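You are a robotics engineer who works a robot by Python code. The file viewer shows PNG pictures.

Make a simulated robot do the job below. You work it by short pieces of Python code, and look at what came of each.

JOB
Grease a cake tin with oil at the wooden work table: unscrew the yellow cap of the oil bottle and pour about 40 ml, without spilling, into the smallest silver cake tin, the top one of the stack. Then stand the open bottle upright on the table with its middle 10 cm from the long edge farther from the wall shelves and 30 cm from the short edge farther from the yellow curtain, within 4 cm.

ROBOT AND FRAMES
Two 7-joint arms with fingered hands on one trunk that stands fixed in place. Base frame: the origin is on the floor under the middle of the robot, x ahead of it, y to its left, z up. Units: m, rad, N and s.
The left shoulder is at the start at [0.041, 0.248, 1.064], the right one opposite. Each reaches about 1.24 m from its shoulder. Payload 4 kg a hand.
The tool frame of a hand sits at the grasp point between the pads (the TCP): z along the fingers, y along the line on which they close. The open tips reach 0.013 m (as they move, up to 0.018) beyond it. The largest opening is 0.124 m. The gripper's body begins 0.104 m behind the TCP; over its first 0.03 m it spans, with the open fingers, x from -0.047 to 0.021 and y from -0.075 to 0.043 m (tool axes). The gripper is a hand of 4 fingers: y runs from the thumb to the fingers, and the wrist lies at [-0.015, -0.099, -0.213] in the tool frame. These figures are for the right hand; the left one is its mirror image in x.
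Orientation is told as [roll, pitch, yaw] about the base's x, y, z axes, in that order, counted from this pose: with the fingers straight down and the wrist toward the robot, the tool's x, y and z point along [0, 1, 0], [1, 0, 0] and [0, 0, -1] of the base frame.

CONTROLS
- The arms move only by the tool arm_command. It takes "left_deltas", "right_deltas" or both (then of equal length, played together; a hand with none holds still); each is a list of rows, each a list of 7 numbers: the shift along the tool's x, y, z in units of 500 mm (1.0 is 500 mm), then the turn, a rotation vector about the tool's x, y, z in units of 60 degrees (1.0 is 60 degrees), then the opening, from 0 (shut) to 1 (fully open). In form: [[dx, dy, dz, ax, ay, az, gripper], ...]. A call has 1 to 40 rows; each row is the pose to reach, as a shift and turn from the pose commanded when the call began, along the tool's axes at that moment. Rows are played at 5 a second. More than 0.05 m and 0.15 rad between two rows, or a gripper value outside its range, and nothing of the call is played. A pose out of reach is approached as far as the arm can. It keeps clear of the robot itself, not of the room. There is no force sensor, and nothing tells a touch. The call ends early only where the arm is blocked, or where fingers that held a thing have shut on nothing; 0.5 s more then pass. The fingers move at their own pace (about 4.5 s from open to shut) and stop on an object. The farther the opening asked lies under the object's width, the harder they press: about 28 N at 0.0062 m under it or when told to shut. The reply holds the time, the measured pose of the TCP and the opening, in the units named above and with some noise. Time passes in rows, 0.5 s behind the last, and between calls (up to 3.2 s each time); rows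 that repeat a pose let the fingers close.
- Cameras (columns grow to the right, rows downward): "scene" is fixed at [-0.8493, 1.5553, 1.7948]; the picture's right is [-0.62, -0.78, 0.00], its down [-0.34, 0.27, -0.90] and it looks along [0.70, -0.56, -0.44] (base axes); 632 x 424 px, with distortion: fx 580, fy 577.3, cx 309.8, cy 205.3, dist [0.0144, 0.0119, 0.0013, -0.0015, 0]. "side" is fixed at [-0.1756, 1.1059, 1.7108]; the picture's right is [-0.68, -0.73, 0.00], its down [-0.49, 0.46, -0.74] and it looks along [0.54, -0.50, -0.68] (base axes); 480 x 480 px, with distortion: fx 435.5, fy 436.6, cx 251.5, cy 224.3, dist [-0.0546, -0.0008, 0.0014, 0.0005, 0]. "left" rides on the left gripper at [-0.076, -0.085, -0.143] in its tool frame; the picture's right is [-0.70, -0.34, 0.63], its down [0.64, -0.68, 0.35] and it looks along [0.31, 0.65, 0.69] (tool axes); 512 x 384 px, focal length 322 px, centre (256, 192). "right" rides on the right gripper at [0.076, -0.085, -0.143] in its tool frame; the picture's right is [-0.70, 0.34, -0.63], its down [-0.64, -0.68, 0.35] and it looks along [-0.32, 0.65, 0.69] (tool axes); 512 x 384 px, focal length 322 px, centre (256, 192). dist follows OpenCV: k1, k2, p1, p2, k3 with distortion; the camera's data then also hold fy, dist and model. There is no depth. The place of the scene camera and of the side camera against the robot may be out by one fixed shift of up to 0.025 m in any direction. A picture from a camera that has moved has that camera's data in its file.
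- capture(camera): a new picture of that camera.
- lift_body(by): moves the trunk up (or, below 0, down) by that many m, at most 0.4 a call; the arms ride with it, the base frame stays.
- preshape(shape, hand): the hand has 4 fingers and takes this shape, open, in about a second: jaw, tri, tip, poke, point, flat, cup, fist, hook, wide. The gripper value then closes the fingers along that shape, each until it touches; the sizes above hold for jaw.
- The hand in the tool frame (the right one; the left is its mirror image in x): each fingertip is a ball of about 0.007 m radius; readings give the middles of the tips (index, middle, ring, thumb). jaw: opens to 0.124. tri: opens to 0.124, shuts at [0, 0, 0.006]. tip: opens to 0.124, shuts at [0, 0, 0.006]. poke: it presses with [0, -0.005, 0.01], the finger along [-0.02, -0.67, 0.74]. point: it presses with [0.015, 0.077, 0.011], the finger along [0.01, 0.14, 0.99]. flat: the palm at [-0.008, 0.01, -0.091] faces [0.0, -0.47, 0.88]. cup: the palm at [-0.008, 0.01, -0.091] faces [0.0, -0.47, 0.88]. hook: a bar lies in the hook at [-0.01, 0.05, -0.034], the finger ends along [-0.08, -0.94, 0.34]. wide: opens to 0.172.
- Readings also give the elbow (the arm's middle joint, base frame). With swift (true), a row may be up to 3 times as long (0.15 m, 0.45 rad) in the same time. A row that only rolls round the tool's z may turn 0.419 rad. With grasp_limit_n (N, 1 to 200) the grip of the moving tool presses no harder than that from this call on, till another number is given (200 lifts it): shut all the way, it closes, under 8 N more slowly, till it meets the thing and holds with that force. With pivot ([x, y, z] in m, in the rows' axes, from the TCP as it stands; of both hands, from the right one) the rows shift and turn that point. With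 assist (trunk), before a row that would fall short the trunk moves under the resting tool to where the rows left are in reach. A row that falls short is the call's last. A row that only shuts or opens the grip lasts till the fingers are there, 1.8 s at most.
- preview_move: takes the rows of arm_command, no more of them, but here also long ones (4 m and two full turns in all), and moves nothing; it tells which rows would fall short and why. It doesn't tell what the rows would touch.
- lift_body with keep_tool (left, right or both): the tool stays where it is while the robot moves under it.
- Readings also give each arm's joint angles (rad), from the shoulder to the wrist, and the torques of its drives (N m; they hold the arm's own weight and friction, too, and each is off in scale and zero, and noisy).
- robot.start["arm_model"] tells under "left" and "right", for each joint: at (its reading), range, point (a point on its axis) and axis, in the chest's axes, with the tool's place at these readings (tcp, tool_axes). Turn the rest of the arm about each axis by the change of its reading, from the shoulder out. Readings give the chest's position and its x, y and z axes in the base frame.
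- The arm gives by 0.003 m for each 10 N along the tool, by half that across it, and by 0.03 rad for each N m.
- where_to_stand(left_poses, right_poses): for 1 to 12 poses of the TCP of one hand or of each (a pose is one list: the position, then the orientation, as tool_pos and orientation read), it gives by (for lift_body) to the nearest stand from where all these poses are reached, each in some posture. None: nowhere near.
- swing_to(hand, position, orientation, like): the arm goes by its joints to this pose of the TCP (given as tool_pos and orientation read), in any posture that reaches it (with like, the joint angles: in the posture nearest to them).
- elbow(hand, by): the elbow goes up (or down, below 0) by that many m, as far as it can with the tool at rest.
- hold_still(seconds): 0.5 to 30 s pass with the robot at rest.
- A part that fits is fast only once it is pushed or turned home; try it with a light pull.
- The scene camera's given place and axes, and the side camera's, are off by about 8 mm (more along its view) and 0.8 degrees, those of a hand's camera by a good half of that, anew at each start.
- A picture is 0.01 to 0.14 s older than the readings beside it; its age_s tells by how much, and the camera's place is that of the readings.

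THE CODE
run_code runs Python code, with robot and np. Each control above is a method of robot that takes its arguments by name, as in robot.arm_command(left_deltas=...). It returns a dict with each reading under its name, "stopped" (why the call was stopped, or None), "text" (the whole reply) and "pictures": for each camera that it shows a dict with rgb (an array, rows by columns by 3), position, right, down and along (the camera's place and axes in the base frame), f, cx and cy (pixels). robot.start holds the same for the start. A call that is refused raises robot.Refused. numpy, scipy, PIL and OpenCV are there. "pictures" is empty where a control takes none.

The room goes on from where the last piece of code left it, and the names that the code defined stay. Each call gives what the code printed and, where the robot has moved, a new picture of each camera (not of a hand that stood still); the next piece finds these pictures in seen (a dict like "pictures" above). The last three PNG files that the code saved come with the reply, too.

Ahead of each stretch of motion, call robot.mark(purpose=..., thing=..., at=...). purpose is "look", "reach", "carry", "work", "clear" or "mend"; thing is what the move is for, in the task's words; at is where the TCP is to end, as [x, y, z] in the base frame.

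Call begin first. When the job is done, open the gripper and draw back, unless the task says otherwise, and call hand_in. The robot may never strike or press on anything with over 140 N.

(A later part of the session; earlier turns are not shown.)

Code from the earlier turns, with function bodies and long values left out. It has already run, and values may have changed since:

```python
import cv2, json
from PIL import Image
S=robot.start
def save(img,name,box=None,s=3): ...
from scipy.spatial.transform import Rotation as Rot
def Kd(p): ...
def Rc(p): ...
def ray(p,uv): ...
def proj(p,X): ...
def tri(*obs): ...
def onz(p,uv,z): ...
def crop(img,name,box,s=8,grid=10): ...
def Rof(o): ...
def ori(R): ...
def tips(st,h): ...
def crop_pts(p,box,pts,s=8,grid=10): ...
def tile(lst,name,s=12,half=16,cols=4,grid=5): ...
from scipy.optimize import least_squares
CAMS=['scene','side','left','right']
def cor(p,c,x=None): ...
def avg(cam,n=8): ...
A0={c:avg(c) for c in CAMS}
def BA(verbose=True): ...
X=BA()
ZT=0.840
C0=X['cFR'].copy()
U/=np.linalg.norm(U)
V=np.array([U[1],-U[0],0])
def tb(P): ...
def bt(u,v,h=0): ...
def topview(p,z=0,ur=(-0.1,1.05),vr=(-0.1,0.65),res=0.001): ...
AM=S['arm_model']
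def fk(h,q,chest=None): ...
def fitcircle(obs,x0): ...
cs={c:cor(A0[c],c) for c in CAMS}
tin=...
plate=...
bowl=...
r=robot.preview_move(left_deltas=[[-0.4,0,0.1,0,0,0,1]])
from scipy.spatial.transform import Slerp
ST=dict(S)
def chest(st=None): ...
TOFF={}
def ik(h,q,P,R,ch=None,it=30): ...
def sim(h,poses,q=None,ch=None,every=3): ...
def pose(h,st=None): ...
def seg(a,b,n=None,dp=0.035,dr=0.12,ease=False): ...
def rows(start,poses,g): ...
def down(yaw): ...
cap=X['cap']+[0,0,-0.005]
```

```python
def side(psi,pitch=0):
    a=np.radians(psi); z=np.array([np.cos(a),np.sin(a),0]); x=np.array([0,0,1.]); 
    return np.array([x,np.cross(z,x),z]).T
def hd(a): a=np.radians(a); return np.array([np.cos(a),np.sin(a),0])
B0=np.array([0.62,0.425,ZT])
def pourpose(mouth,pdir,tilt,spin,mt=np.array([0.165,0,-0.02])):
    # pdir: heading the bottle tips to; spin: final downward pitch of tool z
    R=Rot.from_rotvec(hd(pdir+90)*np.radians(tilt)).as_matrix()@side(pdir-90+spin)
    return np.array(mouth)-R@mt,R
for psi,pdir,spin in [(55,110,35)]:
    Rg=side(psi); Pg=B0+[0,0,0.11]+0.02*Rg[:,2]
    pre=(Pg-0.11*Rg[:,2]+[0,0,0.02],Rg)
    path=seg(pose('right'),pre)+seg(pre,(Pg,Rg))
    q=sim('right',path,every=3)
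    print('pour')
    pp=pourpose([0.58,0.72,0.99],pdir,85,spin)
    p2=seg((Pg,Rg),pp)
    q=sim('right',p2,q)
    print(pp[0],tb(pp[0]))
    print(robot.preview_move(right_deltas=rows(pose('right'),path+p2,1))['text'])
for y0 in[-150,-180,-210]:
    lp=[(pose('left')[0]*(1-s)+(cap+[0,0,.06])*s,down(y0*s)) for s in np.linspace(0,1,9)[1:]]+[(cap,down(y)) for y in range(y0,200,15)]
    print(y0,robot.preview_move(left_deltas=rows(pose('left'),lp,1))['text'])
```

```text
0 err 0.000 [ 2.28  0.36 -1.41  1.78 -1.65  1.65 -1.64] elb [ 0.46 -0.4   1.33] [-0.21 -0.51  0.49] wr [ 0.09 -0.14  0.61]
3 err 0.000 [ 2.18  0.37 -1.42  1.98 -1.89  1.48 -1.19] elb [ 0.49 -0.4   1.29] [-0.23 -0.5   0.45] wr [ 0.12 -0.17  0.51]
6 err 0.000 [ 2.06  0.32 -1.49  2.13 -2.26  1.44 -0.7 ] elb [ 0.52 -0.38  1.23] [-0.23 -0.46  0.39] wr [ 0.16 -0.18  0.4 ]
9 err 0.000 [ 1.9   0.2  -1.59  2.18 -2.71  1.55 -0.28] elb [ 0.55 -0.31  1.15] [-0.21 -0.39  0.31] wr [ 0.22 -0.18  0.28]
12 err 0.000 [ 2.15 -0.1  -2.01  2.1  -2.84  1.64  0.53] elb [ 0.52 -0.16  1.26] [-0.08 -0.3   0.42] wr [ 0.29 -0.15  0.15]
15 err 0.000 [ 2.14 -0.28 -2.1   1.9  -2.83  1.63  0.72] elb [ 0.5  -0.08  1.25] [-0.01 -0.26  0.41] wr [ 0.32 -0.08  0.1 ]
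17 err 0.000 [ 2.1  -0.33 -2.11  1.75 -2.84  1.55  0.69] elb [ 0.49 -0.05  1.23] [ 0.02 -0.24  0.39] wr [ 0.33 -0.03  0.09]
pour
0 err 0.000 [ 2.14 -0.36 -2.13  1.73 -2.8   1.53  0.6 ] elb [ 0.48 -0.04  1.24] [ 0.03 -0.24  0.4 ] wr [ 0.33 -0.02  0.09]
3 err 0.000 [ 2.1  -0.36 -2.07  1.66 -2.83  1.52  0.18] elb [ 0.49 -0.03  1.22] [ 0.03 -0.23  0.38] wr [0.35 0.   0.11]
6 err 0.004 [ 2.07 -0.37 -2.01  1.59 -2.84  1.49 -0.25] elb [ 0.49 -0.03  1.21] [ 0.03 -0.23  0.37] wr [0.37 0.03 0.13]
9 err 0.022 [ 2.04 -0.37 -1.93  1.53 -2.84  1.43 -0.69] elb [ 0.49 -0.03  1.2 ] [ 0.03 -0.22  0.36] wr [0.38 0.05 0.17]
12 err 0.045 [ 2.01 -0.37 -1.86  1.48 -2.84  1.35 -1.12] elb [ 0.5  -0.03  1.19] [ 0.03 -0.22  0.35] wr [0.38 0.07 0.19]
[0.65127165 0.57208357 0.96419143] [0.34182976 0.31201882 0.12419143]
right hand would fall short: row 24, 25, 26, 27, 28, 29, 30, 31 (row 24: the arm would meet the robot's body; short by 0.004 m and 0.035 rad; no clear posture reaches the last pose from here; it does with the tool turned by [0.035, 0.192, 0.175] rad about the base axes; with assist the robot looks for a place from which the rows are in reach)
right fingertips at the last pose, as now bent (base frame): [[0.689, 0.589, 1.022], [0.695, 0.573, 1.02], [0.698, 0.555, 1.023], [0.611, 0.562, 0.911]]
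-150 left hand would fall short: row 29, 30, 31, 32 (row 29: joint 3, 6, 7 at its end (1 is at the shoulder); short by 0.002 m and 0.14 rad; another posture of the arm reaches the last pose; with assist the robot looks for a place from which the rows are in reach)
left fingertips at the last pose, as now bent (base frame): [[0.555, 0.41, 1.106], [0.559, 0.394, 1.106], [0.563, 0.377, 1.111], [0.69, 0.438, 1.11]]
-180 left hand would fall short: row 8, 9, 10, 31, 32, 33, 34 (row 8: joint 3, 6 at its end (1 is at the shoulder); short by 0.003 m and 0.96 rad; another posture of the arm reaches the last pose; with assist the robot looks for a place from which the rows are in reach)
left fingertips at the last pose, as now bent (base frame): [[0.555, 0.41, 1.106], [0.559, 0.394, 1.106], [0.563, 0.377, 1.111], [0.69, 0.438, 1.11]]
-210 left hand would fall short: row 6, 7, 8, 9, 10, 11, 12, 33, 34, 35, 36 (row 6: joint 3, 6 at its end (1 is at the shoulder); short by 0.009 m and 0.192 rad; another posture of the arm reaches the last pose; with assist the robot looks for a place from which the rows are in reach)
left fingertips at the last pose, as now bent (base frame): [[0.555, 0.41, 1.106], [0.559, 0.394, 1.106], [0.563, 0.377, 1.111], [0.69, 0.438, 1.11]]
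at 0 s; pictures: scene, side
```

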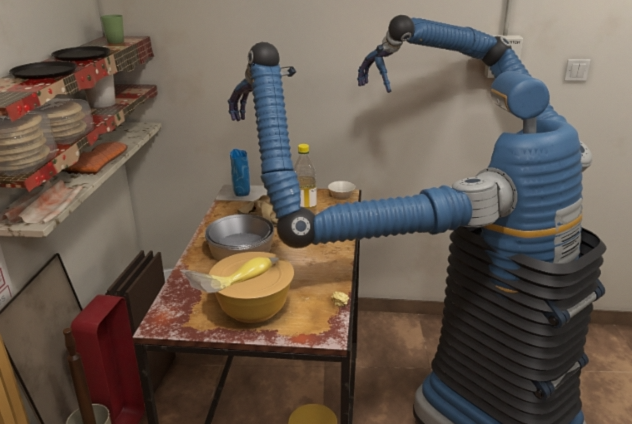

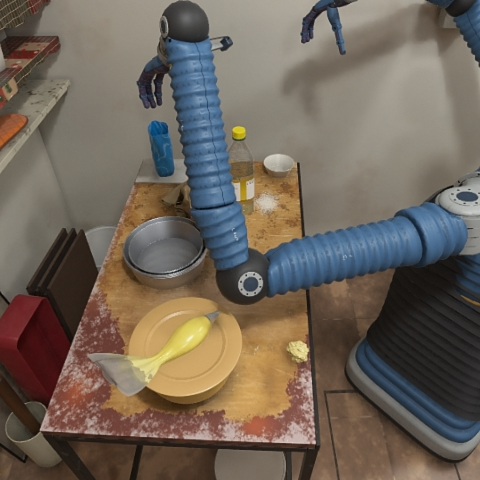

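```python
def pourpose2(mouth,pdir,tilt,psi0,mt=np.array([0.165,0,-0.02])):
    R=Rot.from_rotvec(hd(pdir+90)*np.radians(tilt)).as_matrix()@side(psi0)
    return np.array(mouth)-R@mt,R
for psi in [70,85,100]:
    Rg=side(psi); Pg=B0+[0,0,0.11]+0.02*Rg[:,2]
    pre=(Pg-0.11*Rg[:,2]+[0,0,0.04],Rg)
    path=seg(pose('right'),pre)+seg(pre,(Pg,Rg))
    print('=== psi',psi)
    qg=sim('right',path,every=7)
    for pdir,psi0 in [(135,80),(150,95),(165,110),(45,135),(30,120),(45,120)]:
        pp=pourpose2([0.58,0.72,0.99],pdir,85,psi0)
        p2=seg((Pg,Rg),pp)
        q=sim('right',p2,qg,every=0); print(pdir,psi0,end=' '); sim('right',[pp],q)
        print('    ',robot.preview_move(right_deltas=rows(pose('right'),path[::2]+p2,1))['text'].split('\n')[0][:200])
```

```text
=== psi 70
0 err 0.000 [ 2.27  0.36 -1.4   1.77 -1.64  1.64 -1.66] elb [ 0.46 -0.4   1.33] [-0.21 -0.51  0.49] wr [ 0.08 -0.14  0.61]
7 err 0.000 [ 1.94  0.36 -1.44  2.13 -2.34  1.28 -0.73] elb [ 0.53 -0.4   1.18] [-0.25 -0.46  0.34] wr [ 0.13 -0.18  0.38]
14 err 0.066 [ 2.2  -0.   -2.02  2.06 -2.84  1.27  0.54] elb [ 0.51 -0.21  1.29] [-0.11 -0.34  0.45] wr [ 0.23 -0.12  0.19]
17 err 0.114 [ 2.2  -0.   -2.02  1.96 -2.84  1.06  0.48] elb [ 0.51 -0.21  1.29] [-0.11 -0.34  0.45] wr [ 0.21 -0.08  0.2 ]
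135 80 0 err 0.070 [ 1.74 -0.34 -1.58  1.18 -2.84  0.71 -1.7 ] elb [ 0.52 -0.04  1.07] [ 0.   -0.22  0.23] wr [0.3  0.17 0.23]
     right hand would fall short: row 7, 8, 9, 10, 11, 12, 13, 14, 15, 16, 17, 18, 19, 20, 21, 22 (row 7: joint 5 at its end (1 is at the shoulder); short by 0.04 m and 0.175 rad; another posture of the ar
150 95 0 err 0.022 [ 1.38 -0.37 -1.21  1.06 -2.84  0.31 -2.34] elb [ 0.49 -0.03  0.92] [ 0.03 -0.23  0.08] wr [0.24 0.2  0.17]
     right hand would fall short: row 7, 8, 9, 10, 11, 12, 13, 14, 15, 16, 17, 18, 19, 20, 21, 22 (row 7: joint 5 at its end (1 is at the shoulder); short by 0.04 m and 0.175 rad; another posture of the ar
165 110 0 err 0.036 [ 1.6  -0.38 -1.53  0.87 -2.03 -0.05 -2.74] elb [ 0.51 -0.02  1.03] [ 0.02 -0.21  0.19] wr [0.21 0.24 0.16]
     right hand would fall short: row 7, 8, 9, 10, 11, 12, 13, 14, 15, 16, 17, 18, 19, 20, 21, 22, 23 (row 7: joint 5 at its end (1 is at the shoulder); short by 0.04 m and 0.175 rad; no clear posture reac
45 135 0 err 0.046 [ 2.24 -0.38 -2.11  1.34 -2.71 -0.71  1.29] elb [ 0.46 -0.03  1.28] [ 0.06 -0.25  0.44] wr [0.28 0.13 0.23]
     right hand would fall short: row 7, 8, 9, 10, 11, 12 (row 7: joint 5 at its end (1 is at the shoulder); short by 0.04 m and 0.175 rad; another posture of the arm reaches the last pose; with assist the
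30 120 0 err 0.000 [ 1.8  -0.36 -1.61  1.29 -1.    0.69 -0.72] elb [ 0.51 -0.03  1.1 ] [ 0.02 -0.21  0.26] wr [0.36 0.13 0.24]
     right hand would fall short: row 7, 8, 9, 10, 11 (row 7: joint 5 at its end (1 is at the shoulder); short by 0.04 m and 0.175 rad; another posture of the arm reaches the last pose; with assist the rob
45 120 0 err 0.035 [ 1.9  -0.35 -1.64  1.19 -0.91  0.98 -0.95] elb [ 0.52 -0.04  1.1 ] [ 0.01 -0.21  0.26] wr [0.31 0.16 0.29]
     right hand would fall short: row 7, 8, 9, 10, 23 (row 7: joint 5 at its end (1 is at the shoulder); short by 0.04 m and 0.175 rad; the last pose is in reach with the trunk moved by 0.05 m; with assist
=== psi 85
0 err 0.000 [ 2.26  0.36 -1.4   1.76 -1.63  1.64 -1.68] elb [ 0.47 -0.4   1.33] [-0.21 -0.51  0.49] wr [ 0.08 -0.14  0.62]
7 err 0.000 [ 1.88  0.41 -1.39  2.07 -2.23  1.12 -0.93] elb [ 0.53 -0.42  1.15] [-0.27 -0.48  0.31] wr [ 0.08 -0.16  0.38]
14 err 0.069 [ 0.97  0.12 -0.96  1.94 -2.72  0.74 -1.18] elb [ 0.44 -0.28  0.72] [-0.11 -0.45 -0.12] wr [ 0.09 -0.09  0.14]
17 err 0.099 [ 1.21  0.12 -1.2   1.79 -2.72  0.65 -0.93] elb [ 0.5  -0.28  0.82] [-0.15 -0.4  -0.02] wr [ 0.12 -0.03  0.13]
135 80 0 err 0.090 [ 1.67 -0.33 -1.49  1.13 -2.72  0.6  -1.94] elb [ 0.52 -0.04  1.04] [ 0.   -0.22  0.2 ] wr [0.27 0.18 0.23]
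     right hand would fall short: row 7, 8, 9, 10, 11, 12, 13, 14, 15, 16, 17, 18, 19, 20, 21, 22 (row 7: joint 5 at its end (1 is at the shoulder); short by 0.025 m and 0.105 rad; another posture of the a
150 95 0 err 0.068 [ 1.44 -0.25 -1.29  1.17 -2.72  0.32 -2.31] elb [ 0.53 -0.08  0.99] [-0.03 -0.24  0.15] wr [0.19 0.19 0.19]
     right hand would fall short: row 7, 8, 9, 10, 11, 12, 13, 14, 15, 16, 17, 18, 19, 20, 21, 22 (row 7: joint 5 at its end (1 is at the shoulder); short by 0.025 m and 0.105 rad; another posture of the a
165 110 0 err 0.041 [ 1.69 -0.37 -1.67  0.88 -1.69 -0.14 -2.89] elb [ 0.51 -0.03  0.99] [ 0.02 -0.21  0.15] wr [0.21 0.23 0.16]
     right hand would fall short: row 7, 8, 9, 10, 11, 12, 13, 14, 15, 16, 17, 18, 19, 20, 21, 22 (row 7: joint 5 at its end (1 is at the shoulder); short by 0.025 m and 0.105 rad; no clear posture reaches
45 135 0 err 0.000 [ 1.53 -0.38 -1.32  1.16 -1.18  1.15 -0.99] elb [ 0.51 -0.02  0.98] [ 0.03 -0.21  0.14] wr [0.3  0.17 0.24]
     right hand would fall short: row 7, 8, 9, 10, 11 (row 7: joint 5 at its end (1 is at the shoulder); short by 0.025 m and 0.105 rad; another posture of the arm reaches the last pose; with assist the ro
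30 120 0 err 0.000 [ 1.55 -0.38 -1.38  1.29 -1.4   0.92 -0.6 ] elb [ 0.51 -0.02  0.99] [ 0.03 -0.21  0.15] wr [0.36 0.13 0.24]
     right hand would fall short: row 7, 8, 9, 10, 11, 12 (row 7: joint 5 at its end (1 is at the shoulder); short by 0.025 m and 0.105 rad; another posture of the arm reaches the last pose; with assist th
45 120 0 err 0.022 [ 1.76 -0.36 -1.48  1.18 -1.14  1.12 -0.88] elb [ 0.51 -0.03  1.14] [ 0.02 -0.21  0.3 ] wr [0.32 0.16 0.29]
     right hand would fall short: row 7, 8, 9, 10, 11, 12, 23 (row 7: joint 5 at its end (1 is at the shoulder); short by 0.025 m and 0.105 rad; the last pose is in reach with the trunk moved by 0.05 m; wi
=== psi 100
0 err 0.000 [ 2.26  0.36 -1.39  1.75 -1.62  1.64 -1.7 ] elb [ 0.47 -0.4   1.32] [-0.21 -0.51  0.48] wr [ 0.07 -0.14  0.62]
7 err 0.000 [ 1.82  0.43 -1.34  1.99 -2.06  1.   -1.17] elb [ 0.53 -0.43  1.12] [-0.28 -0.49  0.28] wr [ 0.04 -0.14  0.39]
14 err 0.000 [ 1.14  0.19 -1.16  1.87 -2.84  0.53 -0.88] elb [ 0.48 -0.31  0.79] [-0.16 -0.44 -0.05] wr [ 0.09 -0.06  0.12]
17 err 0.000 [ 0.97 -0.02 -1.07  1.75 -2.84  0.56 -1.13] elb [ 0.43 -0.21  0.72] [-0.05 -0.39 -0.12] wr [ 0.16 -0.01  0.09]
135 80 0 err 0.079 [ 1.24 -0.38 -1.03  1.2  -2.84  0.56 -2.56] elb [ 0.47 -0.03  0.86] [ 0.05 -0.24  0.02] wr [0.24 0.17 0.2 ]
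     right hand would fall short: row 14, 15, 16, 17, 18, 19, 20, 21, 22 (row 14: the arm would meet the robot's body; short by 0.018 m and 0.14 rad; another posture of the arm reaches the last pose; with 
150 95 0 err 0.020 [ 1.36 -0.38 -1.19  1.06 -2.84  0.31 -2.37] elb [ 0.49 -0.02  0.91] [ 0.04 -0.23  0.07] wr [0.24 0.2  0.17]
     right hand would fall short: row 19, 20, 21, 22 (row 19: the arm would meet the robot's body; short by 0.009 m and 0.052 rad; another posture of the arm reaches the last pose; with assist the robot lo
165 110 0 err 0.053 [ 1.68 -0.36 -1.66  0.87 -1.72 -0.13 -2.84] elb [ 0.51 -0.03  0.99] [ 0.02 -0.22  0.15] wr [0.2  0.23 0.16]
     right hand would fall short: row 21, 22 (row 21: joint 2 at its end (1 is at the shoulder); short by 0.01 m and 0.052 rad; no clear posture reaches the last pose from here; with assist the robot looks
45 135 0 err 0.000 [ 1.52 -0.38 -1.3   1.16 -1.2   1.16 -0.99] elb [ 0.5  -0.02  0.98] [ 0.03 -0.21  0.14] wr [0.3  0.17 0.24]
     every row is in reach
30 120 0 err 0.000 [ 1.56 -0.38 -1.38  1.29 -1.4   0.92 -0.6 ] elb [ 0.51 -0.02  0.99] [ 0.03 -0.21  0.15] wr [0.36 0.13 0.24]
     every row is in reach
45 120 0 err 0.008 [ 1.8  -0.38 -1.52  1.16 -1.06  1.11 -0.92] elb [ 0.5  -0.02  1.14] [ 0.03 -0.21  0.3 ] wr [0.33 0.16 0.29]
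     every row is in reach
at 0 s; pictures: scene, side
```

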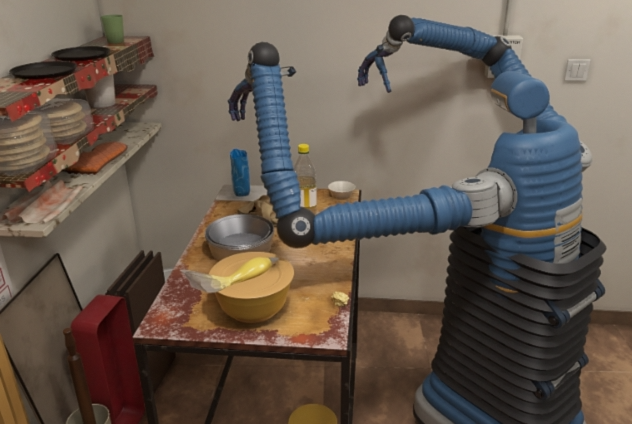

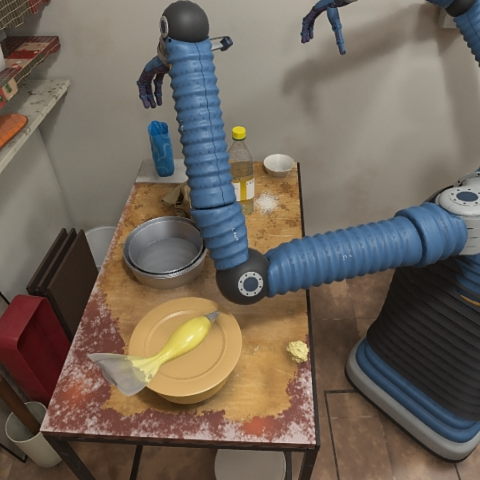

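```python
import copy,time
def ikfree(h,q,P,R,E=None,ch=None,it=60):
    q=np.array(q,float); ch=ch or chest()
    for k in range(it):
        p,Rk,pts,axs=fk(h,q,ch); p=p+Rk@TOFF[h]
        e=np.r_[P-p,0.3*Rot.from_matrix(R@Rk.T).as_rotvec()]
        J=np.vstack([np.cross(axs,p-pts).T,0.3*axs.T])
        if E is not None:
            Je=np.cross(axs,pts[3]-pts).T; Je[:,3:]=0
            J=np.vstack([J,E[1]@Je]); e=np.r_[e,E[1]@(E[0]-pts[3])]
        if np.linalg.norm(e)<5e-4: break
        dq=np.linalg.solve(J.T@J+1e-5*np.eye(7),J.T@e); q+=dq*min(1,0.4/np.abs(dq).max())
    return q,np.linalg.norm(e),pts
def wrap(a): return (a+np.pi)%(2*np.pi)-np.pi
def postures(h,P,R,dz=0,sw=range(-80,81,20)):
    cp,ca=chest(); ch=(cp+[0,0,dz],ca); sg=1 if h=='right' else -1
    Sh=fk(h,S[h+'_joint angles'],ch)[2][1]; W=P+R@np.array([-.015*sg,-.099,-.213])
    d=np.linalg.norm(W-Sh); n=(W-Sh)/d; a=(0.522**2-0.48**2+d*d)/(2*d)
    if a>0.522: print('too far');return
    r=np.sqrt(0.522**2-a*a); o=sg*np.cross(n,[0,0,1]);o/=np.linalg.norm(o); up=sg*np.cross(o,n)
    for s in sw:
        c,sn=np.cos(np.radians(s)),np.sin(np.radians(s))
        q0=np.array(S[h+'_joint angles'])
        q,e,pts=ikfree(h,q0,P,R,(Sh+a*n+r*(c*o+sn*up),-sn*o+c*up),ch)
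        q=wrap(q); f=wrap(np.array([q[4]+np.pi,-q[5],q[6]+np.pi]))
        print('  sw',s,'e%.3f'%e,q.round(2),f.round(2),'elb',tb(pts[3]).round(2))
    print('  wrist',tb(W).round(2),'tcp',tb(P).round(2))
def sideL(psi):
    z=hd(psi); x=np.array([0,0,-1.]); return np.array([x,np.cross(z,x),z]).T
for psi in[60,85]:
    print('R grasp',psi); postures('right',B0+[0,0,.11]+0.02*hd(psi),side(psi),sw=range(-60,61,30))
for pdir,psi0 in[(135,80),(45,135),(30,120)]:
    print('R pour',pdir,psi0); postures('right',*pourpose2([0.58,0.72,0.99],pdir,85,psi0),sw=range(-60,61,30))
for psi in[-30,0]:
    print('L grasp',psi); postures('left',B0+[0,0,.11]+0.02*hd(psi),sideL(psi),sw=range(-30,61,30))
for pdir,psi0 in[(45,-45),(70,-20)]:
    R=Rot.from_rotvec(hd(pdir+90)*np.radians(85)).as_matrix()@sideL(psi0)
    print('L pour',pdir,psi0); postures('left',np.array([0.58,0.72,0.99])-R@np.array([-.165,0,-.02]),R,sw=range(-30,61,30))
```

```text
R grasp 60
  sw -60 e0.000 [ 0.83 -0.22 -1.13  1.77  2.51  1.17 -0.66] [-0.63 -1.17  2.49] elb [ 0.07 -0.37 -0.16]
  sw -30 e0.000 [ 1.21 -0.1  -1.43  1.77  2.72  1.38 -0.28] [-0.42 -1.38  2.86] elb [-0.06 -0.32 -0.02]
  sw 0 e0.000 [ 1.6  -0.11 -1.74  1.77  2.98  1.5   0.12] [-0.16 -1.5  -3.02] elb [-0.1  -0.28  0.15]
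  sw 30 e0.000 [ 1.97 -0.23 -2.02  1.77 -3.02  1.51  0.54] [ 0.12 -1.51 -2.6 ] elb [-0.04 -0.25  0.33]
  sw 60 e0.000 [ 2.31 -0.44 -2.26  1.77 -2.75  1.4   0.94] [ 0.39 -1.4  -2.2 ] elb [ 0.09 -0.25  0.46]
  wrist [ 0.31 -0.03  0.09] tcp [0.27 0.2  0.11]
R grasp 85
  sw -60 e0.000 [ 0.84 -0.11 -1.02  1.8   3.02  0.77 -0.96] [-0.12 -0.77  2.18] elb [ 0.02 -0.4  -0.16]
  sw -30 e0.000 [ 1.21  0.04 -1.36  1.8   2.92  0.84 -0.38] [-0.22 -0.84  2.76] elb [-0.11 -0.37 -0.03]
  sw 0 e0.000 [ 1.6   0.05 -1.72  1.8   2.89  0.94  0.15] [-0.25 -0.94 -2.99] elb [-0.16 -0.33  0.15]
  sw 30 e0.000 [ 1.97 -0.08 -2.06  1.8   2.93  1.04  0.65] [-0.21 -1.04 -2.5 ] elb [-0.11 -0.29  0.33]
  sw 60 e0.000 [ 2.29 -0.31 -2.35  1.8   3.01  1.11  1.12] [-0.13 -1.11 -2.03] elb [ 0.03 -0.27  0.46]
  wrist [ 0.21 -0.03  0.09] tcp [0.27 0.2  0.11]
R pour 135 80
  sw -60 e0.000 [ 1.06 -0.48 -0.98  1.25  2.85  0.65 -2.3 ] [-0.29 -0.65  0.84] elb [ 0.12 -0.25 -0.04]
  sw -30 e0.000 [ 1.35 -0.35 -1.3   1.25  2.9   0.74 -1.82] [-0.24 -0.74  1.33] elb [ 0.03 -0.23  0.06]
  sw 0 e0.000 [ 1.66 -0.32 -1.64  1.25  2.99  0.8  -1.36] [-0.15 -0.8   1.78] elb [-0.   -0.22  0.19]
  sw 30 e0.000 [ 1.97 -0.39 -1.97  1.25  3.11  0.83 -0.92] [-0.03 -0.83  2.22] elb [ 0.03 -0.22  0.32]
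  sw 60 e0.000 [ 2.25 -0.54 -2.28  1.25 -3.05  0.82 -0.49] [ 0.09 -0.82  2.65] elb [ 0.13 -0.22  0.42]
  wrist [0.32 0.15 0.16] tcp [0.33 0.38 0.12]
R pour 45 135
  sw -60 e0.000 [ 1.18 -0.54 -0.88  1.16 -1.77  1.54 -0.95] [ 1.37 -1.54  2.19] elb [ 0.13 -0.22  0.02]
  sw -30 e0.000 [ 1.44 -0.41 -1.2   1.16 -1.33  1.24 -0.96] [ 1.81 -1.24  2.18] elb [ 0.04 -0.21  0.11]
  sw 0 e0.000 [ 1.73 -0.35 -1.55  1.16 -0.83  0.98 -1.12] [ 2.31 -0.98  2.02] elb [ 0.01 -0.21  0.23]
  sw 30 e0.000 [ 2.02 -0.39 -1.89  1.16 -0.18  0.84 -1.45] [ 2.96 -0.84  1.69] elb [ 0.04 -0.22  0.35]
  sw 60 e0.000 [ 2.3  -0.52 -2.23  1.16  0.51  0.89 -1.84] [-2.63 -0.89  1.3 ] elb [ 0.13 -0.23  0.44]
  wrist [0.3  0.18 0.23] tcp [0.52 0.2  0.14]
R pour 30 120
  sw -60 e0.000 [ 1.11 -0.55 -0.95  1.3  -1.98  1.38 -0.66] [ 1.17 -1.38  2.48] elb [ 0.15 -0.23 -0.01]
  sw -30 e0.000 [ 1.41 -0.41 -1.24  1.29 -1.59  1.07 -0.59] [ 1.55 -1.07  2.56] elb [ 0.05 -0.22  0.09]
  sw 0 e0.000 [ 1.73 -0.36 -1.55  1.29 -1.13  0.75 -0.67] [ 2.02 -0.75  2.47] elb [ 0.01 -0.21  0.23]
  sw 30 e0.000 [ 2.05 -0.4  -1.86  1.29 -0.38  0.52 -1.07] [ 2.76 -0.52  2.07] elb [ 0.05 -0.22  0.37]
  sw 60 e0.000 [ 2.36 -0.53 -2.15  1.3   0.59  0.56 -1.72] [-2.55 -0.56  1.42] elb [ 0.15 -0.24  0.47]
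  wrist [0.36 0.13 0.23] tcp [0.56 0.21 0.14]
L grasp -30
  sw -30 e0.000 [-0.06  0.96  0.18  2.43 -0.08 -0.84  2.6 ] [ 3.07  0.84 -0.55] elb [ 0.87 -0.06 -0.07]
  sw 0 e0.000 [ 2.87  1.71 -2.98  2.43 -0.34 -0.95 -3.05] [2.8  0.95 0.09] elb [0.91 0.02 0.15]
  sw 30 e0.000 [ 0.98 -0.59  1.17  2.43  0.43 -1.5   0.4 ] [-2.71  1.5  -2.74] elb [ 0.12 -0.29 -0.07]
  sw 60 e0.000 [ 0.55 -0.32  0.75  2.43  0.48 -1.28  0.86] [-2.66  1.28 -2.28] elb [ 0.29 -0.29 -0.23]
  wrist [0.42 0.04 0.09] tcp [0.24 0.19 0.11]
L grasp 0
  sw -30 e0.000 [ 0.34  0.96 -0.32  2.46 -0.47 -1.6   2.74] [ 2.67  1.6  -0.4 ] elb [ 0.78  0.02 -0.07]
  sw 0 e0.000 [-1.96  1.83  1.82  2.46 -0.28 -1.79 -3.07] [2.86 1.79 0.07] elb [0.79 0.11 0.14]
  sw 30 e0.000 [ 0.78 -0.8   0.88  2.46  0.02 -0.78  0.59] [-3.12  0.78 -2.55] elb [ 0.12 -0.43 -0.07]
  sw 60 e0.000 [ 0.42 -0.42  0.44  2.46 -0.33 -0.86  1.28] [ 2.81  0.86 -1.86] elb [ 0.29 -0.38 -0.23]
  wrist [ 0.33 -0.02  0.09] tcp [0.25 0.2  0.11]
L pour 45 -45
  sw -30 e0.000 [-0.57  0.99  1.15  2.12  1.92 -1.31  2.4 ] [-1.22  1.31 -0.75] elb [ 0.98 -0.14  0.02]
  sw 0 e0.000 [ 1.7   2.06 -1.53  2.12  2.27 -0.9   2.13] [-0.87  0.9  -1.01] elb [ 1.03 -0.16  0.23]
  sw 30 e0.000 [-2.27  0.96  2.04  2.12  2.93 -0.65  1.55] [-0.21  0.65 -1.59] elb [ 0.98 -0.15  0.44]
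  sw 60 e0.000 [ 0.89  0.29  1.1   2.12  1.03 -2.69  2.26] [-2.11  2.69 -0.88] elb [ 0.43  0.02 -0.13]
  wrist [0.69 0.18 0.23] tcp [0.48 0.2  0.14]
L pour 70 -20
  sw -30 e0.000 [-0.45  1.01  0.98  2.32  1.4  -1.16  3.05] [-1.74  1.16 -0.1 ] elb [ 0.96 -0.11  0.01]
  sw 0 e0.000 [ 1.7   1.99 -1.52  2.32  1.54 -0.66  3.11] [-1.61  0.66 -0.03] elb [ 1.02 -0.12  0.23]
  sw 30 e0.000 [-2.38  0.98  2.2   2.32  1.86 -0.16  2.95] [-1.28  0.16 -0.19] elb [ 0.96 -0.12  0.45]
  sw 60 e0.000 [ 0.87  0.11  0.99  2.32  0.54 -2.44  2.25] [-2.6   2.44 -0.89] elb [ 0.36 -0.03 -0.15]
  wrist [0.59 0.12 0.23] tcp [0.41 0.23 0.14]
at 0 s; pictures: none, as the robot has not moved
```

```python
def bez(pts,n,ease=True):
    out=[]
    for i in range(1,n+1):
        s=i/n
        if ease: s=min(1,s*s*(3-2*s))
        P=[np.array(p,float) for p in pts]
        while len(P)>1: P=[a*(1-s)+b*s for a,b in zip(P[:-1],P[1:])]
        out.append((P[0],s))
    return out
def curve(pts,Ra,Rb,n,ease=True):
    sl=Slerp([0,1],Rot.from_matrix([Ra,Rb])); return [(p,sl(s).as_matrix()) for p,s in bez(pts,n,ease)]
mt=np.array([0.145,0,-0.01])
for psi in [120,135]:
    Rg=side(psi); Pg=B0+[0,0,0.128]+0.01*Rg[:,2]
    postures('right',Pg,Rg,sw=range(-30,61,30))
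    pre=(Pg-0.11*Rg[:,2]+[0,0,0.06],Rg)
    a=pose('right')
    print('rot',np.degrees(Rot.from_matrix(Rg@a[1].T).magnitude()))
    path=seg(a,pre,14)+seg(pre,(Pg,Rg),3)
    qg=sim('right',path,every=2)
    pp=pourpose2([0.575,0.695,0.98],40,85,130,mt)
    p2=seg((Pg,Rg),pp,8)
    q=sim('right',p2,qg,every=2)
    p3=seg(pp,(bt(.3,.1,.128)+.01*Rg[:,2],Rg),8)
    q=sim('right',p3,q,every=2)
    print('    ',robot.preview_move(right_deltas=rows(pose('right'),path+p2+p3,1))['text'].split('\n')[0][:300])
print('cloth',[tb(tri((cs['scene'],a),(cs['left'],b))[0]).round(3) for a,b in[((265,195.5),(470,140.5)),((254,202),(430,155))]])
```

```text
sw -30 e0.000 [ 1.25  0.09 -1.25  1.61 -1.78  0.27 -1.82] [ 1.36 -0.27  1.32] elb [-0.15 -0.38 -0.  ]
  sw 0 e0.000 [ 1.62  0.13 -1.67  1.61  1.82  0.12  1.21] [-1.32 -0.12 -1.93] elb [-0.19 -0.36  0.16]
  sw 30 e0.000 [ 1.96  0.02 -2.08  1.61  1.85  0.5   1.55] [-1.29 -0.5  -1.6 ] elb [-0.15 -0.33  0.33]
  sw 60 e0.000 [ 2.24 -0.21 -2.44  1.61 -1.11 -0.87 -1.37] [2.03 0.87 1.77] elb [-0.03 -0.29  0.45]
  wrist [0.09 0.04 0.11] tcp [0.27 0.19 0.13]
rot 94.04089988268703
0 err 0.000 [ 2.25  0.36 -1.39  1.73 -1.6   1.63 -1.74] elb [ 0.47 -0.4   1.32] [-0.21 -0.5   0.48] wr [ 0.07 -0.13  0.62]
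2 err 0.000 [ 2.13  0.38 -1.34  1.77 -1.62  1.46 -1.66] elb [ 0.49 -0.41  1.27] [-0.24 -0.5   0.43] wr [ 0.04 -0.13  0.58]
4 err 0.000 [ 2.    0.4  -1.3   1.81 -1.66  1.26 -1.61] elb [ 0.51 -0.42  1.21] [-0.26 -0.49  0.37] wr [ 0.01 -0.12  0.52]
6 err 0.000 [ 1.86  0.41 -1.27  1.83 -1.7   1.06 -1.58] elb [ 0.53 -0.42  1.14] [-0.27 -0.48  0.3 ] wr [-0.01 -0.11  0.45]
8 err 0.000 [ 1.71  0.39 -1.24  1.82 -1.75  0.84 -1.57] elb [ 0.54 -0.41  1.07] [-0.27 -0.47  0.23] wr [-0.02 -0.08  0.38]
10 err 0.000 [ 1.55  0.35 -1.22  1.78 -1.75  0.63 -1.64] elb [ 0.54 -0.39  0.99] [-0.26 -0.45  0.15] wr [-0.03 -0.06  0.3 ]
12 err 0.000 [ 1.39  0.28 -1.19  1.7  -1.62  0.43 -1.85] elb [ 0.53 -0.36  0.91] [-0.23 -0.43  0.07] wr [-0.02 -0.02  0.21]
14 err 0.000 [ 1.29  0.19 -1.19  1.64 -1.54  0.33 -1.99] elb [ 0.52 -0.31  0.86] [-0.19 -0.41  0.02] wr [0.02 0.01 0.15]
16 err 0.000 [ 1.28  0.1  -1.28  1.61 -1.78  0.24 -1.8 ] elb [ 0.52 -0.26  0.85] [-0.15 -0.38  0.01] wr [0.09 0.03 0.11]
0 err 0.000 [ 1.27  0.05 -1.25  1.62 -1.9   0.41 -1.55] elb [ 0.52 -0.24  0.85] [-0.14 -0.36  0.01] wr [0.11 0.03 0.13]
2 err 0.000 [ 1.32 -0.04 -1.24  1.59 -1.85  0.68 -1.26] elb [ 0.52 -0.19  0.87] [-0.11 -0.32  0.03] wr [0.17 0.05 0.17]
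4 err 0.000 [ 1.38 -0.15 -1.24  1.49 -1.68  0.89 -1.07] elb [ 0.52 -0.13  0.9 ] [-0.07 -0.28  0.06] wr [0.22 0.08 0.21]
6 err 0.000 [ 1.42 -0.29 -1.23  1.33 -1.48  1.08 -0.93] elb [ 0.51 -0.07  0.93] [-0.01 -0.24  0.09] wr [0.27 0.13 0.23]
7 err 0.000 [ 1.43 -0.36 -1.22  1.24 -1.39  1.18 -0.86] elb [ 0.5  -0.03  0.94] [ 0.02 -0.22  0.1 ] wr [0.29 0.15 0.23]
0 err 0.000 [ 1.42 -0.28 -1.24  1.37 -1.49  1.07 -0.9 ] elb [ 0.51 -0.07  0.93] [-0.01 -0.24  0.09] wr [0.27 0.12 0.23]
2 err 0.000 [ 1.39 -0.12 -1.28  1.59 -1.73  0.87 -0.98] elb [ 0.53 -0.15  0.91] [-0.08 -0.29  0.07] wr [0.23 0.05 0.21]
4 err 0.000 [ 1.33  0.01 -1.29  1.75 -1.99  0.67 -1.07] elb [ 0.53 -0.22  0.88] [-0.13 -0.34  0.04] wr [ 0.19 -0.    0.17]
6 err 0.000 [ 1.25  0.12 -1.29  1.84 -2.23  0.45 -1.2 ] elb [ 0.51 -0.28  0.84] [-0.16 -0.39 -0.  ] wr [ 0.15 -0.04  0.13]
7 err 0.000 [ 1.21  0.17 -1.28  1.86 -2.32  0.32 -1.28] elb [ 0.5  -0.3   0.82] [-0.17 -0.42 -0.02] wr [ 0.13 -0.06  0.11]
     every row is in reach
  sw -30 e0.000 [ 1.28  0.04 -1.23  1.44 -0.93  0.5  -2.64] [ 2.21 -0.5   0.5 ] elb [-0.13 -0.35  0.01]
  sw 0 e0.000 [ 1.62  0.08 -1.66  1.44  0.22  0.36  2.81] [-2.92 -0.36 -0.33] elb [-0.18 -0.34  0.17]
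  sw 30 e0.000 [ 1.93 -0.02 -2.09  1.44  1.15  0.6   2.21] [-1.99 -0.6  -0.93] elb [-0.14 -0.31  0.31]
  sw 60 e0.000 [ 2.19 -0.23 -2.46  1.44  1.61  0.95  2.11] [-1.54 -0.95 -1.03] elb [-0.03 -0.27  0.42]
  wrist [0.06 0.09 0.11] tcp [0.27 0.19 0.13]
rot 98.5983010239187
0 err 0.000 [ 2.25  0.35 -1.38  1.72 -1.59  1.63 -1.76] elb [ 0.47 -0.39  1.32] [-0.21 -0.5   0.48] wr [ 0.06 -0.13  0.62]
2 err 0.000 [ 2.12  0.37 -1.33  1.73 -1.58  1.46 -1.74] elb [ 0.5  -0.4   1.26] [-0.24 -0.49  0.42] wr [ 0.03 -0.12  0.58]
4 err 0.000 [ 1.98  0.38 -1.28  1.73 -1.57  1.27 -1.74] elb [ 0.52 -0.41  1.2 ] [-0.25 -0.48  0.36] wr [-0.01 -0.1   0.53]
6 err 0.000 [ 1.83  0.36 -1.23  1.71 -1.55  1.08 -1.79] elb [ 0.54 -0.4   1.13] [-0.26 -0.46  0.29] wr [-0.03 -0.07  0.46]
8 err 0.000 [ 1.66  0.32 -1.18  1.67 -1.49  0.91 -1.91] elb [ 0.55 -0.38  1.05] [-0.25 -0.44  0.21] wr [-0.06 -0.04  0.38]
10 err 0.000 [ 1.49  0.25 -1.11  1.58 -1.37  0.79 -2.11] elb [ 0.54 -0.34  0.96] [-0.23 -0.41  0.12] wr [-0.07  0.    0.3 ]
12 err 0.000 [ 1.31  0.12 -1.    1.45 -1.2   0.76 -2.39] elb [ 0.53 -0.28  0.87] [-0.17 -0.38  0.03] wr [-0.06  0.05  0.21]
14 err 0.000 [ 1.2   0.03 -0.98  1.4  -1.14  0.73 -2.53] elb [ 0.5  -0.23  0.82] [-0.12 -0.36 -0.02] wr [-0.02  0.08  0.15]
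16 err 0.000 [ 1.15 -0.02 -1.05  1.44 -1.21  0.64 -2.51] elb [ 0.49 -0.21  0.8 ] [-0.09 -0.36 -0.04] wr [0.05 0.08 0.11]
0 err 0.000 [ 1.25 -0.   -1.17  1.47 -1.28  0.58 -2.2 ] elb [ 0.51 -0.21  0.84] [-0.11 -0.34 -0.  ] wr [0.08 0.08 0.13]
2 err 0.000 [ 1.43 -0.03 -1.36  1.48 -1.34  0.58 -1.67] elb [ 0.54 -0.2   0.92] [-0.12 -0.31  0.08] wr [0.14 0.08 0.16]
4 err 0.000 [ 1.55 -0.12 -1.44  1.43 -1.27  0.7  -1.3 ] elb [ 0.55 -0.15  0.98] [-0.09 -0.27  0.14] wr [0.2 0.1 0.2]
6 err 0.000 [ 1.62 -0.24 -1.46  1.32 -1.13  0.87 -1.05] elb [ 0.53 -0.09  1.02] [-0.04 -0.24  0.18] wr [0.26 0.13 0.22]
7 err 0.000 [ 1.64 -0.31 -1.46  1.24 -1.05  0.97 -0.95] elb [ 0.52 -0.05  1.03] [-0.01 -0.22  0.19] wr [0.29 0.15 0.23]
0 err 0.000 [ 1.62 -0.23 -1.47  1.35 -1.14  0.85 -1.03] elb [ 0.54 -0.09  1.02] [-0.05 -0.24  0.18] wr [0.27 0.12 0.22]
2 err 0.000 [ 1.58 -0.09 -1.48  1.53 -1.32  0.64 -1.21] elb [ 0.55 -0.16  0.99] [-0.11 -0.28  0.15] wr [0.22 0.07 0.2 ]
4 err 0.000 [ 1.49  0.03 -1.44  1.65 -1.44  0.47 -1.47] elb [ 0.55 -0.23  0.95] [-0.15 -0.33  0.11] wr [0.17 0.03 0.16]
6 err 0.000 [ 1.31  0.11 -1.32  1.71 -1.39  0.41 -1.97] elb [ 0.52 -0.27  0.86] [-0.16 -0.38  0.02] wr [0.12 0.   0.13]
7 err 0.000 [ 1.19  0.12 -1.2   1.71 -1.31  0.45 -2.3 ] elb [ 0.5  -0.28  0.81] [-0.15 -0.4  -0.03] wr [ 0.09 -0.01  0.11]
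     every row is in reach
cloth [array([0.144, 0.332, 0.027]), array([0.152, 0.384, 0.001])]
at 0 s; pictures: scene, side
```

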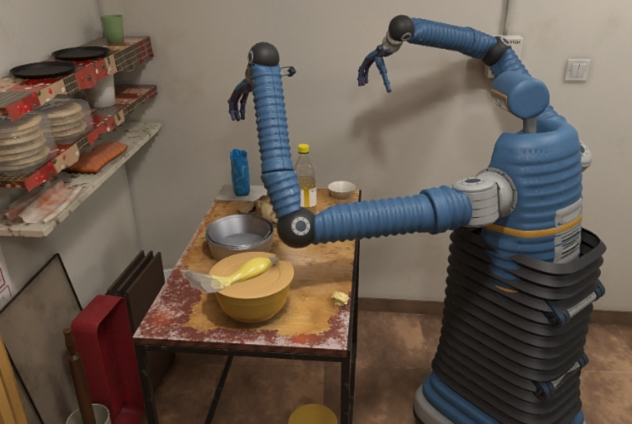

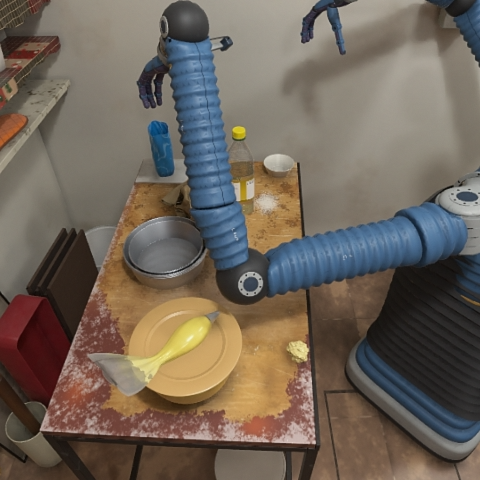

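```python
PSI=118; HG=0.13
Rg=side(PSI); Pg=B0+[0,0,HG]+0.01*Rg[:,2]
preP=Pg-0.085*Rg[:,2]+[0,0,0.035]
a=pose('right'); N=26
pr=curve([a[0],bt(0.18,0.13,0.40),bt(0.17,0.16,0.28),preP],a[1],Rg,20); pr+= [pr[-1]]*(N-20)
sim('right',pr[:20],every=2)
al=pose('left')
capP=np.array([0.621,0.425,1.112])
Rl=curve([al[0],al[0]],al[1],down(-135),N)
pl=[(p,r[1]) for (p,s),r in zip(bez([al[0],al[0],capP+[0,0.05,0.13],capP+[0,0,0.06]],N),Rl)]
sim('left',pl,every=3)
def handpts(h,P,R):
    sg=1 if h=='right' else -1
    L_=np.array([[0,.075,0],[-.03,.075,0],[0,-.07,0],[0,.07,-.05],[0,0,-.11],[-.015,-.099,-.213],[.076,-.085,-.143]])*[sg,1,1]
    return P+L_@R.T
from scipy.spatial.distance import cdist
print([round(cdist(handpts('right',*r),handpts('left',*l)).min(),2) for r,l in zip(pr,pl)])
rr=rows(a,pr,1); lr=rows(al,pl,np.linspace(1,0.6,N))
def steps(r):
    r=np.vstack([np.zeros(7),r]); return (np.linalg.norm(np.diff(r[:,:3],axis=0),axis=1).max()*.5, (Rot.from_rotvec(r[1:,3:6]*np.pi/3)*Rot.from_rotvec(r[:-1,3:6]*np.pi/3).inv()).magnitude().max())
print(steps(rr),steps(lr))
print(robot.preview_move(left_deltas=lr,right_deltas=rr)['text'])
```

```text
0 err 0.000 [ 2.3   0.34 -1.41  1.71 -1.61  1.71 -1.77] elb [ 0.46 -0.39  1.34] [-0.2 -0.5  0.5] wr [ 0.08 -0.13  0.64]
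2 err 0.000 [ 2.27  0.3  -1.39  1.68 -1.6   1.65 -1.74] elb [ 0.47 -0.37  1.33] [-0.19 -0.48  0.49] wr [ 0.09 -0.12  0.63]
4 err 0.000 [ 2.21  0.26 -1.36  1.66 -1.61  1.54 -1.67] elb [ 0.49 -0.35  1.31] [-0.19 -0.46  0.47] wr [ 0.09 -0.09  0.62]
6 err 0.000 [ 2.12  0.23 -1.32  1.65 -1.65  1.38 -1.6 ] elb [ 0.51 -0.33  1.27] [-0.2  -0.43  0.43] wr [ 0.09 -0.07  0.58]
8 err 0.000 [ 1.99  0.23 -1.3   1.67 -1.71  1.18 -1.53] elb [ 0.54 -0.33  1.21] [-0.21 -0.41  0.37] wr [ 0.07 -0.05  0.52]
10 err 0.000 [ 1.83  0.23 -1.28  1.71 -1.8   0.95 -1.48] elb [ 0.55 -0.33  1.13] [-0.23 -0.4   0.29] wr [ 0.05 -0.04  0.43]
12 err 0.000 [ 1.66  0.24 -1.26  1.73 -1.88  0.73 -1.48] elb [ 0.55 -0.34  1.04] [-0.23 -0.4   0.2 ] wr [ 0.03 -0.02  0.34]
14 err 0.000 [ 1.5   0.24 -1.25  1.72 -1.89  0.52 -1.54] elb [ 0.54 -0.34  0.96] [-0.22 -0.41  0.12] wr [ 0.02 -0.02  0.26]
16 err 0.000 [ 1.4   0.24 -1.25  1.69 -1.8   0.35 -1.67] elb [ 0.53 -0.34  0.91] [-0.21 -0.42  0.07] wr [ 0.01 -0.01  0.19]
18 err 0.000 [ 1.35  0.23 -1.26  1.67 -1.65  0.26 -1.83] elb [ 0.52 -0.33  0.89] [-0.21 -0.42  0.05] wr [ 0.01 -0.    0.15]
19 err 0.000 [ 1.34  0.23 -1.26  1.67 -1.63  0.25 -1.87] elb [ 0.52 -0.33  0.88] [-0.2  -0.42  0.04] wr [ 0.01 -0.    0.14]
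0 err 0.000 [ 1.53  1.15 -0.37  1.66  1.28 -1.99  0.25] elb [0.27 0.72 1.05] [0.72 0.15 0.21] wr [0.49 0.26 0.63]
3 err 0.000 [ 1.52  1.14 -0.35  1.64  1.35 -1.98  0.14] elb [0.27 0.72 1.05] [0.71 0.15 0.21] wr [0.5  0.27 0.63]
6 err 0.000 [ 1.52  1.12 -0.32  1.59  1.49 -1.99 -0.04] elb [0.28 0.71 1.05] [0.7  0.15 0.21] wr [0.5  0.29 0.63]
9 err 0.000 [ 1.56  1.11 -0.39  1.55  1.7  -1.99 -0.27] elb [0.29 0.71 1.06] [0.7  0.15 0.22] wr [0.49 0.3  0.62]
12 err 0.000 [ 1.64  1.1  -0.57  1.51  1.95 -1.99 -0.52] elb [0.3  0.7  1.07] [0.69 0.15 0.23] wr [0.44 0.32 0.62]
15 err 0.000 [ 1.79  1.1  -0.85  1.5   2.19 -1.99 -0.8 ] elb [0.3 0.7 1.1] [0.68 0.15 0.26] wr [0.38 0.32 0.6 ]
18 err 0.000 [ 2.01  1.1  -1.24  1.5   2.39 -1.99 -1.12] elb [0.29 0.7  1.15] [0.68 0.15 0.31] wr [0.32 0.31 0.58]
21 err 0.000 [ 2.24  1.07 -1.63  1.51  2.52 -1.99 -1.42] elb [0.29 0.69 1.2 ] [0.68 0.14 0.36] wr [0.27 0.3  0.56]
24 err 0.000 [ 2.37  1.03 -1.84  1.52  2.57 -1.99 -1.6 ] elb [0.28 0.68 1.24] [0.68 0.13 0.4 ] wr [0.25 0.29 0.55]
25 err 0.000 [ 2.38  1.03 -1.86  1.52  2.57 -1.99 -1.62] elb [0.28 0.68 1.24] [0.68 0.13 0.4 ] wr [0.25 0.29 0.55]
[np.float64(0.39), np.float64(0.38), np.float64(0.37), np.float64(0.36), np.float64(0.35), np.float64(0.35), np.float64(0.34), np.float64(0.3), np.float64(0.26), np.float64(0.23), np.float64(0.21), np.float64(0.2), np.float64(0.19), np.float64(0.19), np.float64(0.2), np.float64(0.2), np.float64(0.21), np.float64(0.21), np.float64(0.21), np.float64(0.2), np.float64(0.19), np.float64(0.18), np.float64(0.18), np.float64(0.17), np.float64(0.17), np.float64(0.17)]
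(np.float64(0.030966668001219957), np.float64(0.12205874127815759)) (np.float64(0.0164320958927336), np.float64(0.13578136334055463))
every row is in reach
left fingertips at the last pose, as now bent (base frame): [[0.566, 0.38, 1.169], [0.578, 0.368, 1.169], [0.59, 0.355, 1.174], [0.67, 0.471, 1.173]]
right fingertips at the last pose, as now bent (base frame): [[0.712, 0.394, 1.016], [0.712, 0.394, 0.999], [0.715, 0.39, 0.982], [0.592, 0.326, 1.007]]
at 0 s; pictures: scene, side
```

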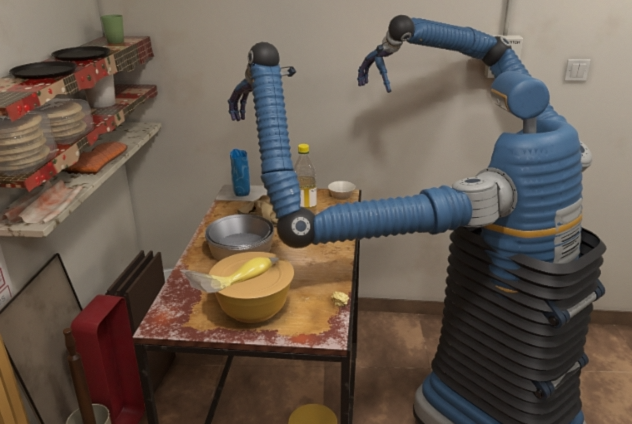

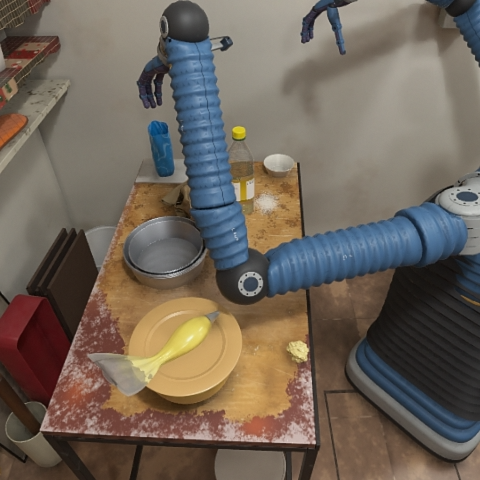

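```python
CMD={h:(pose(h)[0],down(0)) for h in['left','right']}
LOG=[]
def upd(r):
    global ST
    ST={**ST,**{k:v for k,v in r.items()}}; LOG.append({k:v for k,v in r.items() if k!='pictures'})
def rep(hs=('left','right')):
    print('t',ST['time_s'],'stopped',ST['stopped'],'chest',ST['chest position'])
    for h in hs:
        P,R=pose(h)
        print(h,P,'dP',((P-CMD[h][0])*1000).round(1),'dR',np.degrees(Rot.from_matrix(R@CMD[h][1].T).as_rotvec()).round(2),'w',ST[h+'_gripper_width'],'q',ST[h+'_joint angles'],'elb',tb(ST[h+'_elbow']).round(3),'tq',ST[h+'_joint torques'])
def move(left=None,right=None,gl=None,gr=None,quiet=False,**kw):
    args={}
    if left: args['left_deltas']=rows(CMD['left'],left,gl)
    if right: args['right_deltas']=rows(CMD['right'],right,gr)
    r=robot.arm_command(**args,**kw); upd(r)
    if left: CMD['left']=(np.array(left[-1][0]),left[-1][1])
    if right: CMD['right']=(np.array(right[-1][0]),right[-1][1])
    if r['stopped']: print('STOPPED',r['text'])
    if not quiet: rep()
    return r
robot.mark(purpose='reach',thing='oil bottle and its yellow cap',at=[float(x) for x in Pg])
upd(robot.preshape(shape='tri',hand='left')); print(ST['left_fingertips'])
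r=move(pl[:11],pr[:11],np.linspace(1,0.6,N)[:11],1)
print(r['text'])
A1={c:avg(c) for c in CAMS}; S1=dict(ST)
```

```text
[[-0.0099, 0.0689, 0.0046], [0.0088, 0.0688, 0.0051], [0.0237, -0.0112, -0.0642], [-0.0004, -0.0688, 0.0005]]
t 4.4 stopped None chest [0.0069, 0.0042, 1.069]
left [0.6129 0.5765 1.2435] dP [0.7 0.6 2.5] dR [-0.09  0.27  0.07] w 0.1037 q [1.686, 1.171, -0.63, 1.539, 1.861, -1.895, -0.361] elb [0.72  0.142 0.25 ] tq [24.44, 0.64, 11.7, 1.36, 0.13, 1.14, 0.07]
right [0.6488 0.3189 1.1488] dP [-3.5 -3.3  2.4] dR [-0.25  0.07 -0.09] w 0.1235 q [1.834, 0.229, -1.271, 1.705, -1.803, 0.962, -1.478] elb [-0.225 -0.401  0.295] tq [43.18, 0.99, 23.01, -1.98, -0.31, -0.65, -0.05]
time_s: 4.4
left_tool_pos: [0.6129, 0.5765, 1.2435]
left_orientation: [-0.006, 0.001, -0.906]
left_gripper_width: 0.1037
left_shape: tri
left_fingertips: [[-0.0091, 0.0596, 0.0048], [0.0089, 0.0606, 0.0046], [0.0233, -0.0111, -0.0673], [0.0002, -0.0607, 0.0035]]
left_joint angles: [1.686, 1.171, -0.63, 1.539, 1.861, -1.895, -0.361]
left_joint torques: [24.44, 0.64, 11.7, 1.36, 0.13, 1.14, 0.07]
left_elbow: [0.2628, 0.7176, 1.0898]
right_tool_pos: [0.6488, 0.3189, 1.1488]
right_orientation: [0.899, 0.103, 0.283]
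right_gripper_width: 0.1235
right_shape: jaw
right_fingertips: [[0.0076, 0.0688, 0.0048], [-0.0095, 0.0688, 0.0051], [-0.0262, 0.0694, 0.0], [0.0002, -0.0691, 0.0011]]
right_joint angles: [1.834, 0.229, -1.271, 1.705, -1.803, 0.962, -1.478]
right_joint torques: [43.18, 0.99, 23.01, -1.98, -0.31, -0.65, -0.05]
right_elbow: [0.5512, -0.3331, 1.1349]
left joints allow a turn about the tool's z of: [0.698, -2.443]
right joints allow a turn about the tool's z of: [6.283, -1.047]
trunk travel left (down, up): [-0.227, 0.25]
chest position: [0.0069, 0.0042, 1.069]
chest axes: [[0.9881, -0.0006, -0.1537], [0.0, 1.0, -0.0042], [0.1537, 0.0041, 0.9881]]
at 4 s; pictures: scene, right, left, side
```

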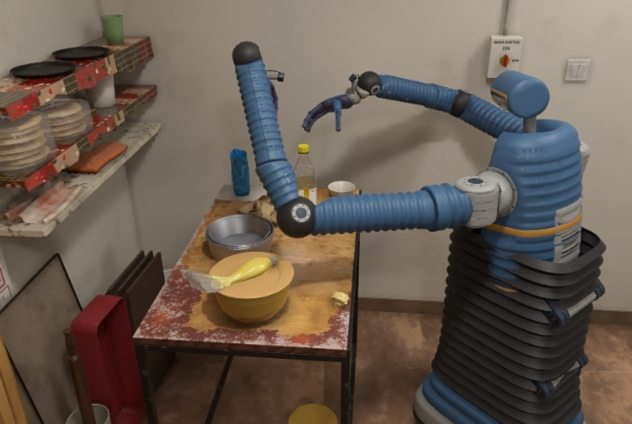

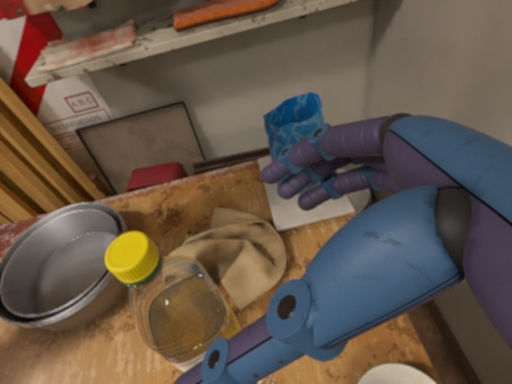

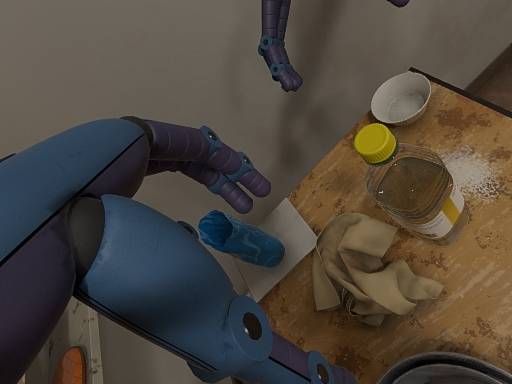

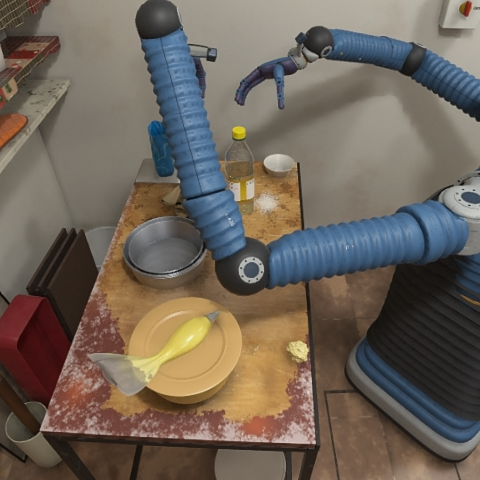

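```python
crop(np.clip(A1['left']['rgb']*1.5,0,255),'a.png',(340,55,500,255),7)
crop(A1['right']['rgb'],'b.png',(90,215,270,384),8)
Image.fromarray(np.hstack([crop(A1['side']['rgb'],None,(215,120,265,220),13),crop(A1['scene']['rgb'],None,(280,130,330,230),13)])).save('c.png')
```

```text
at 4 s; pictures: a.png, b.png, c.png
```

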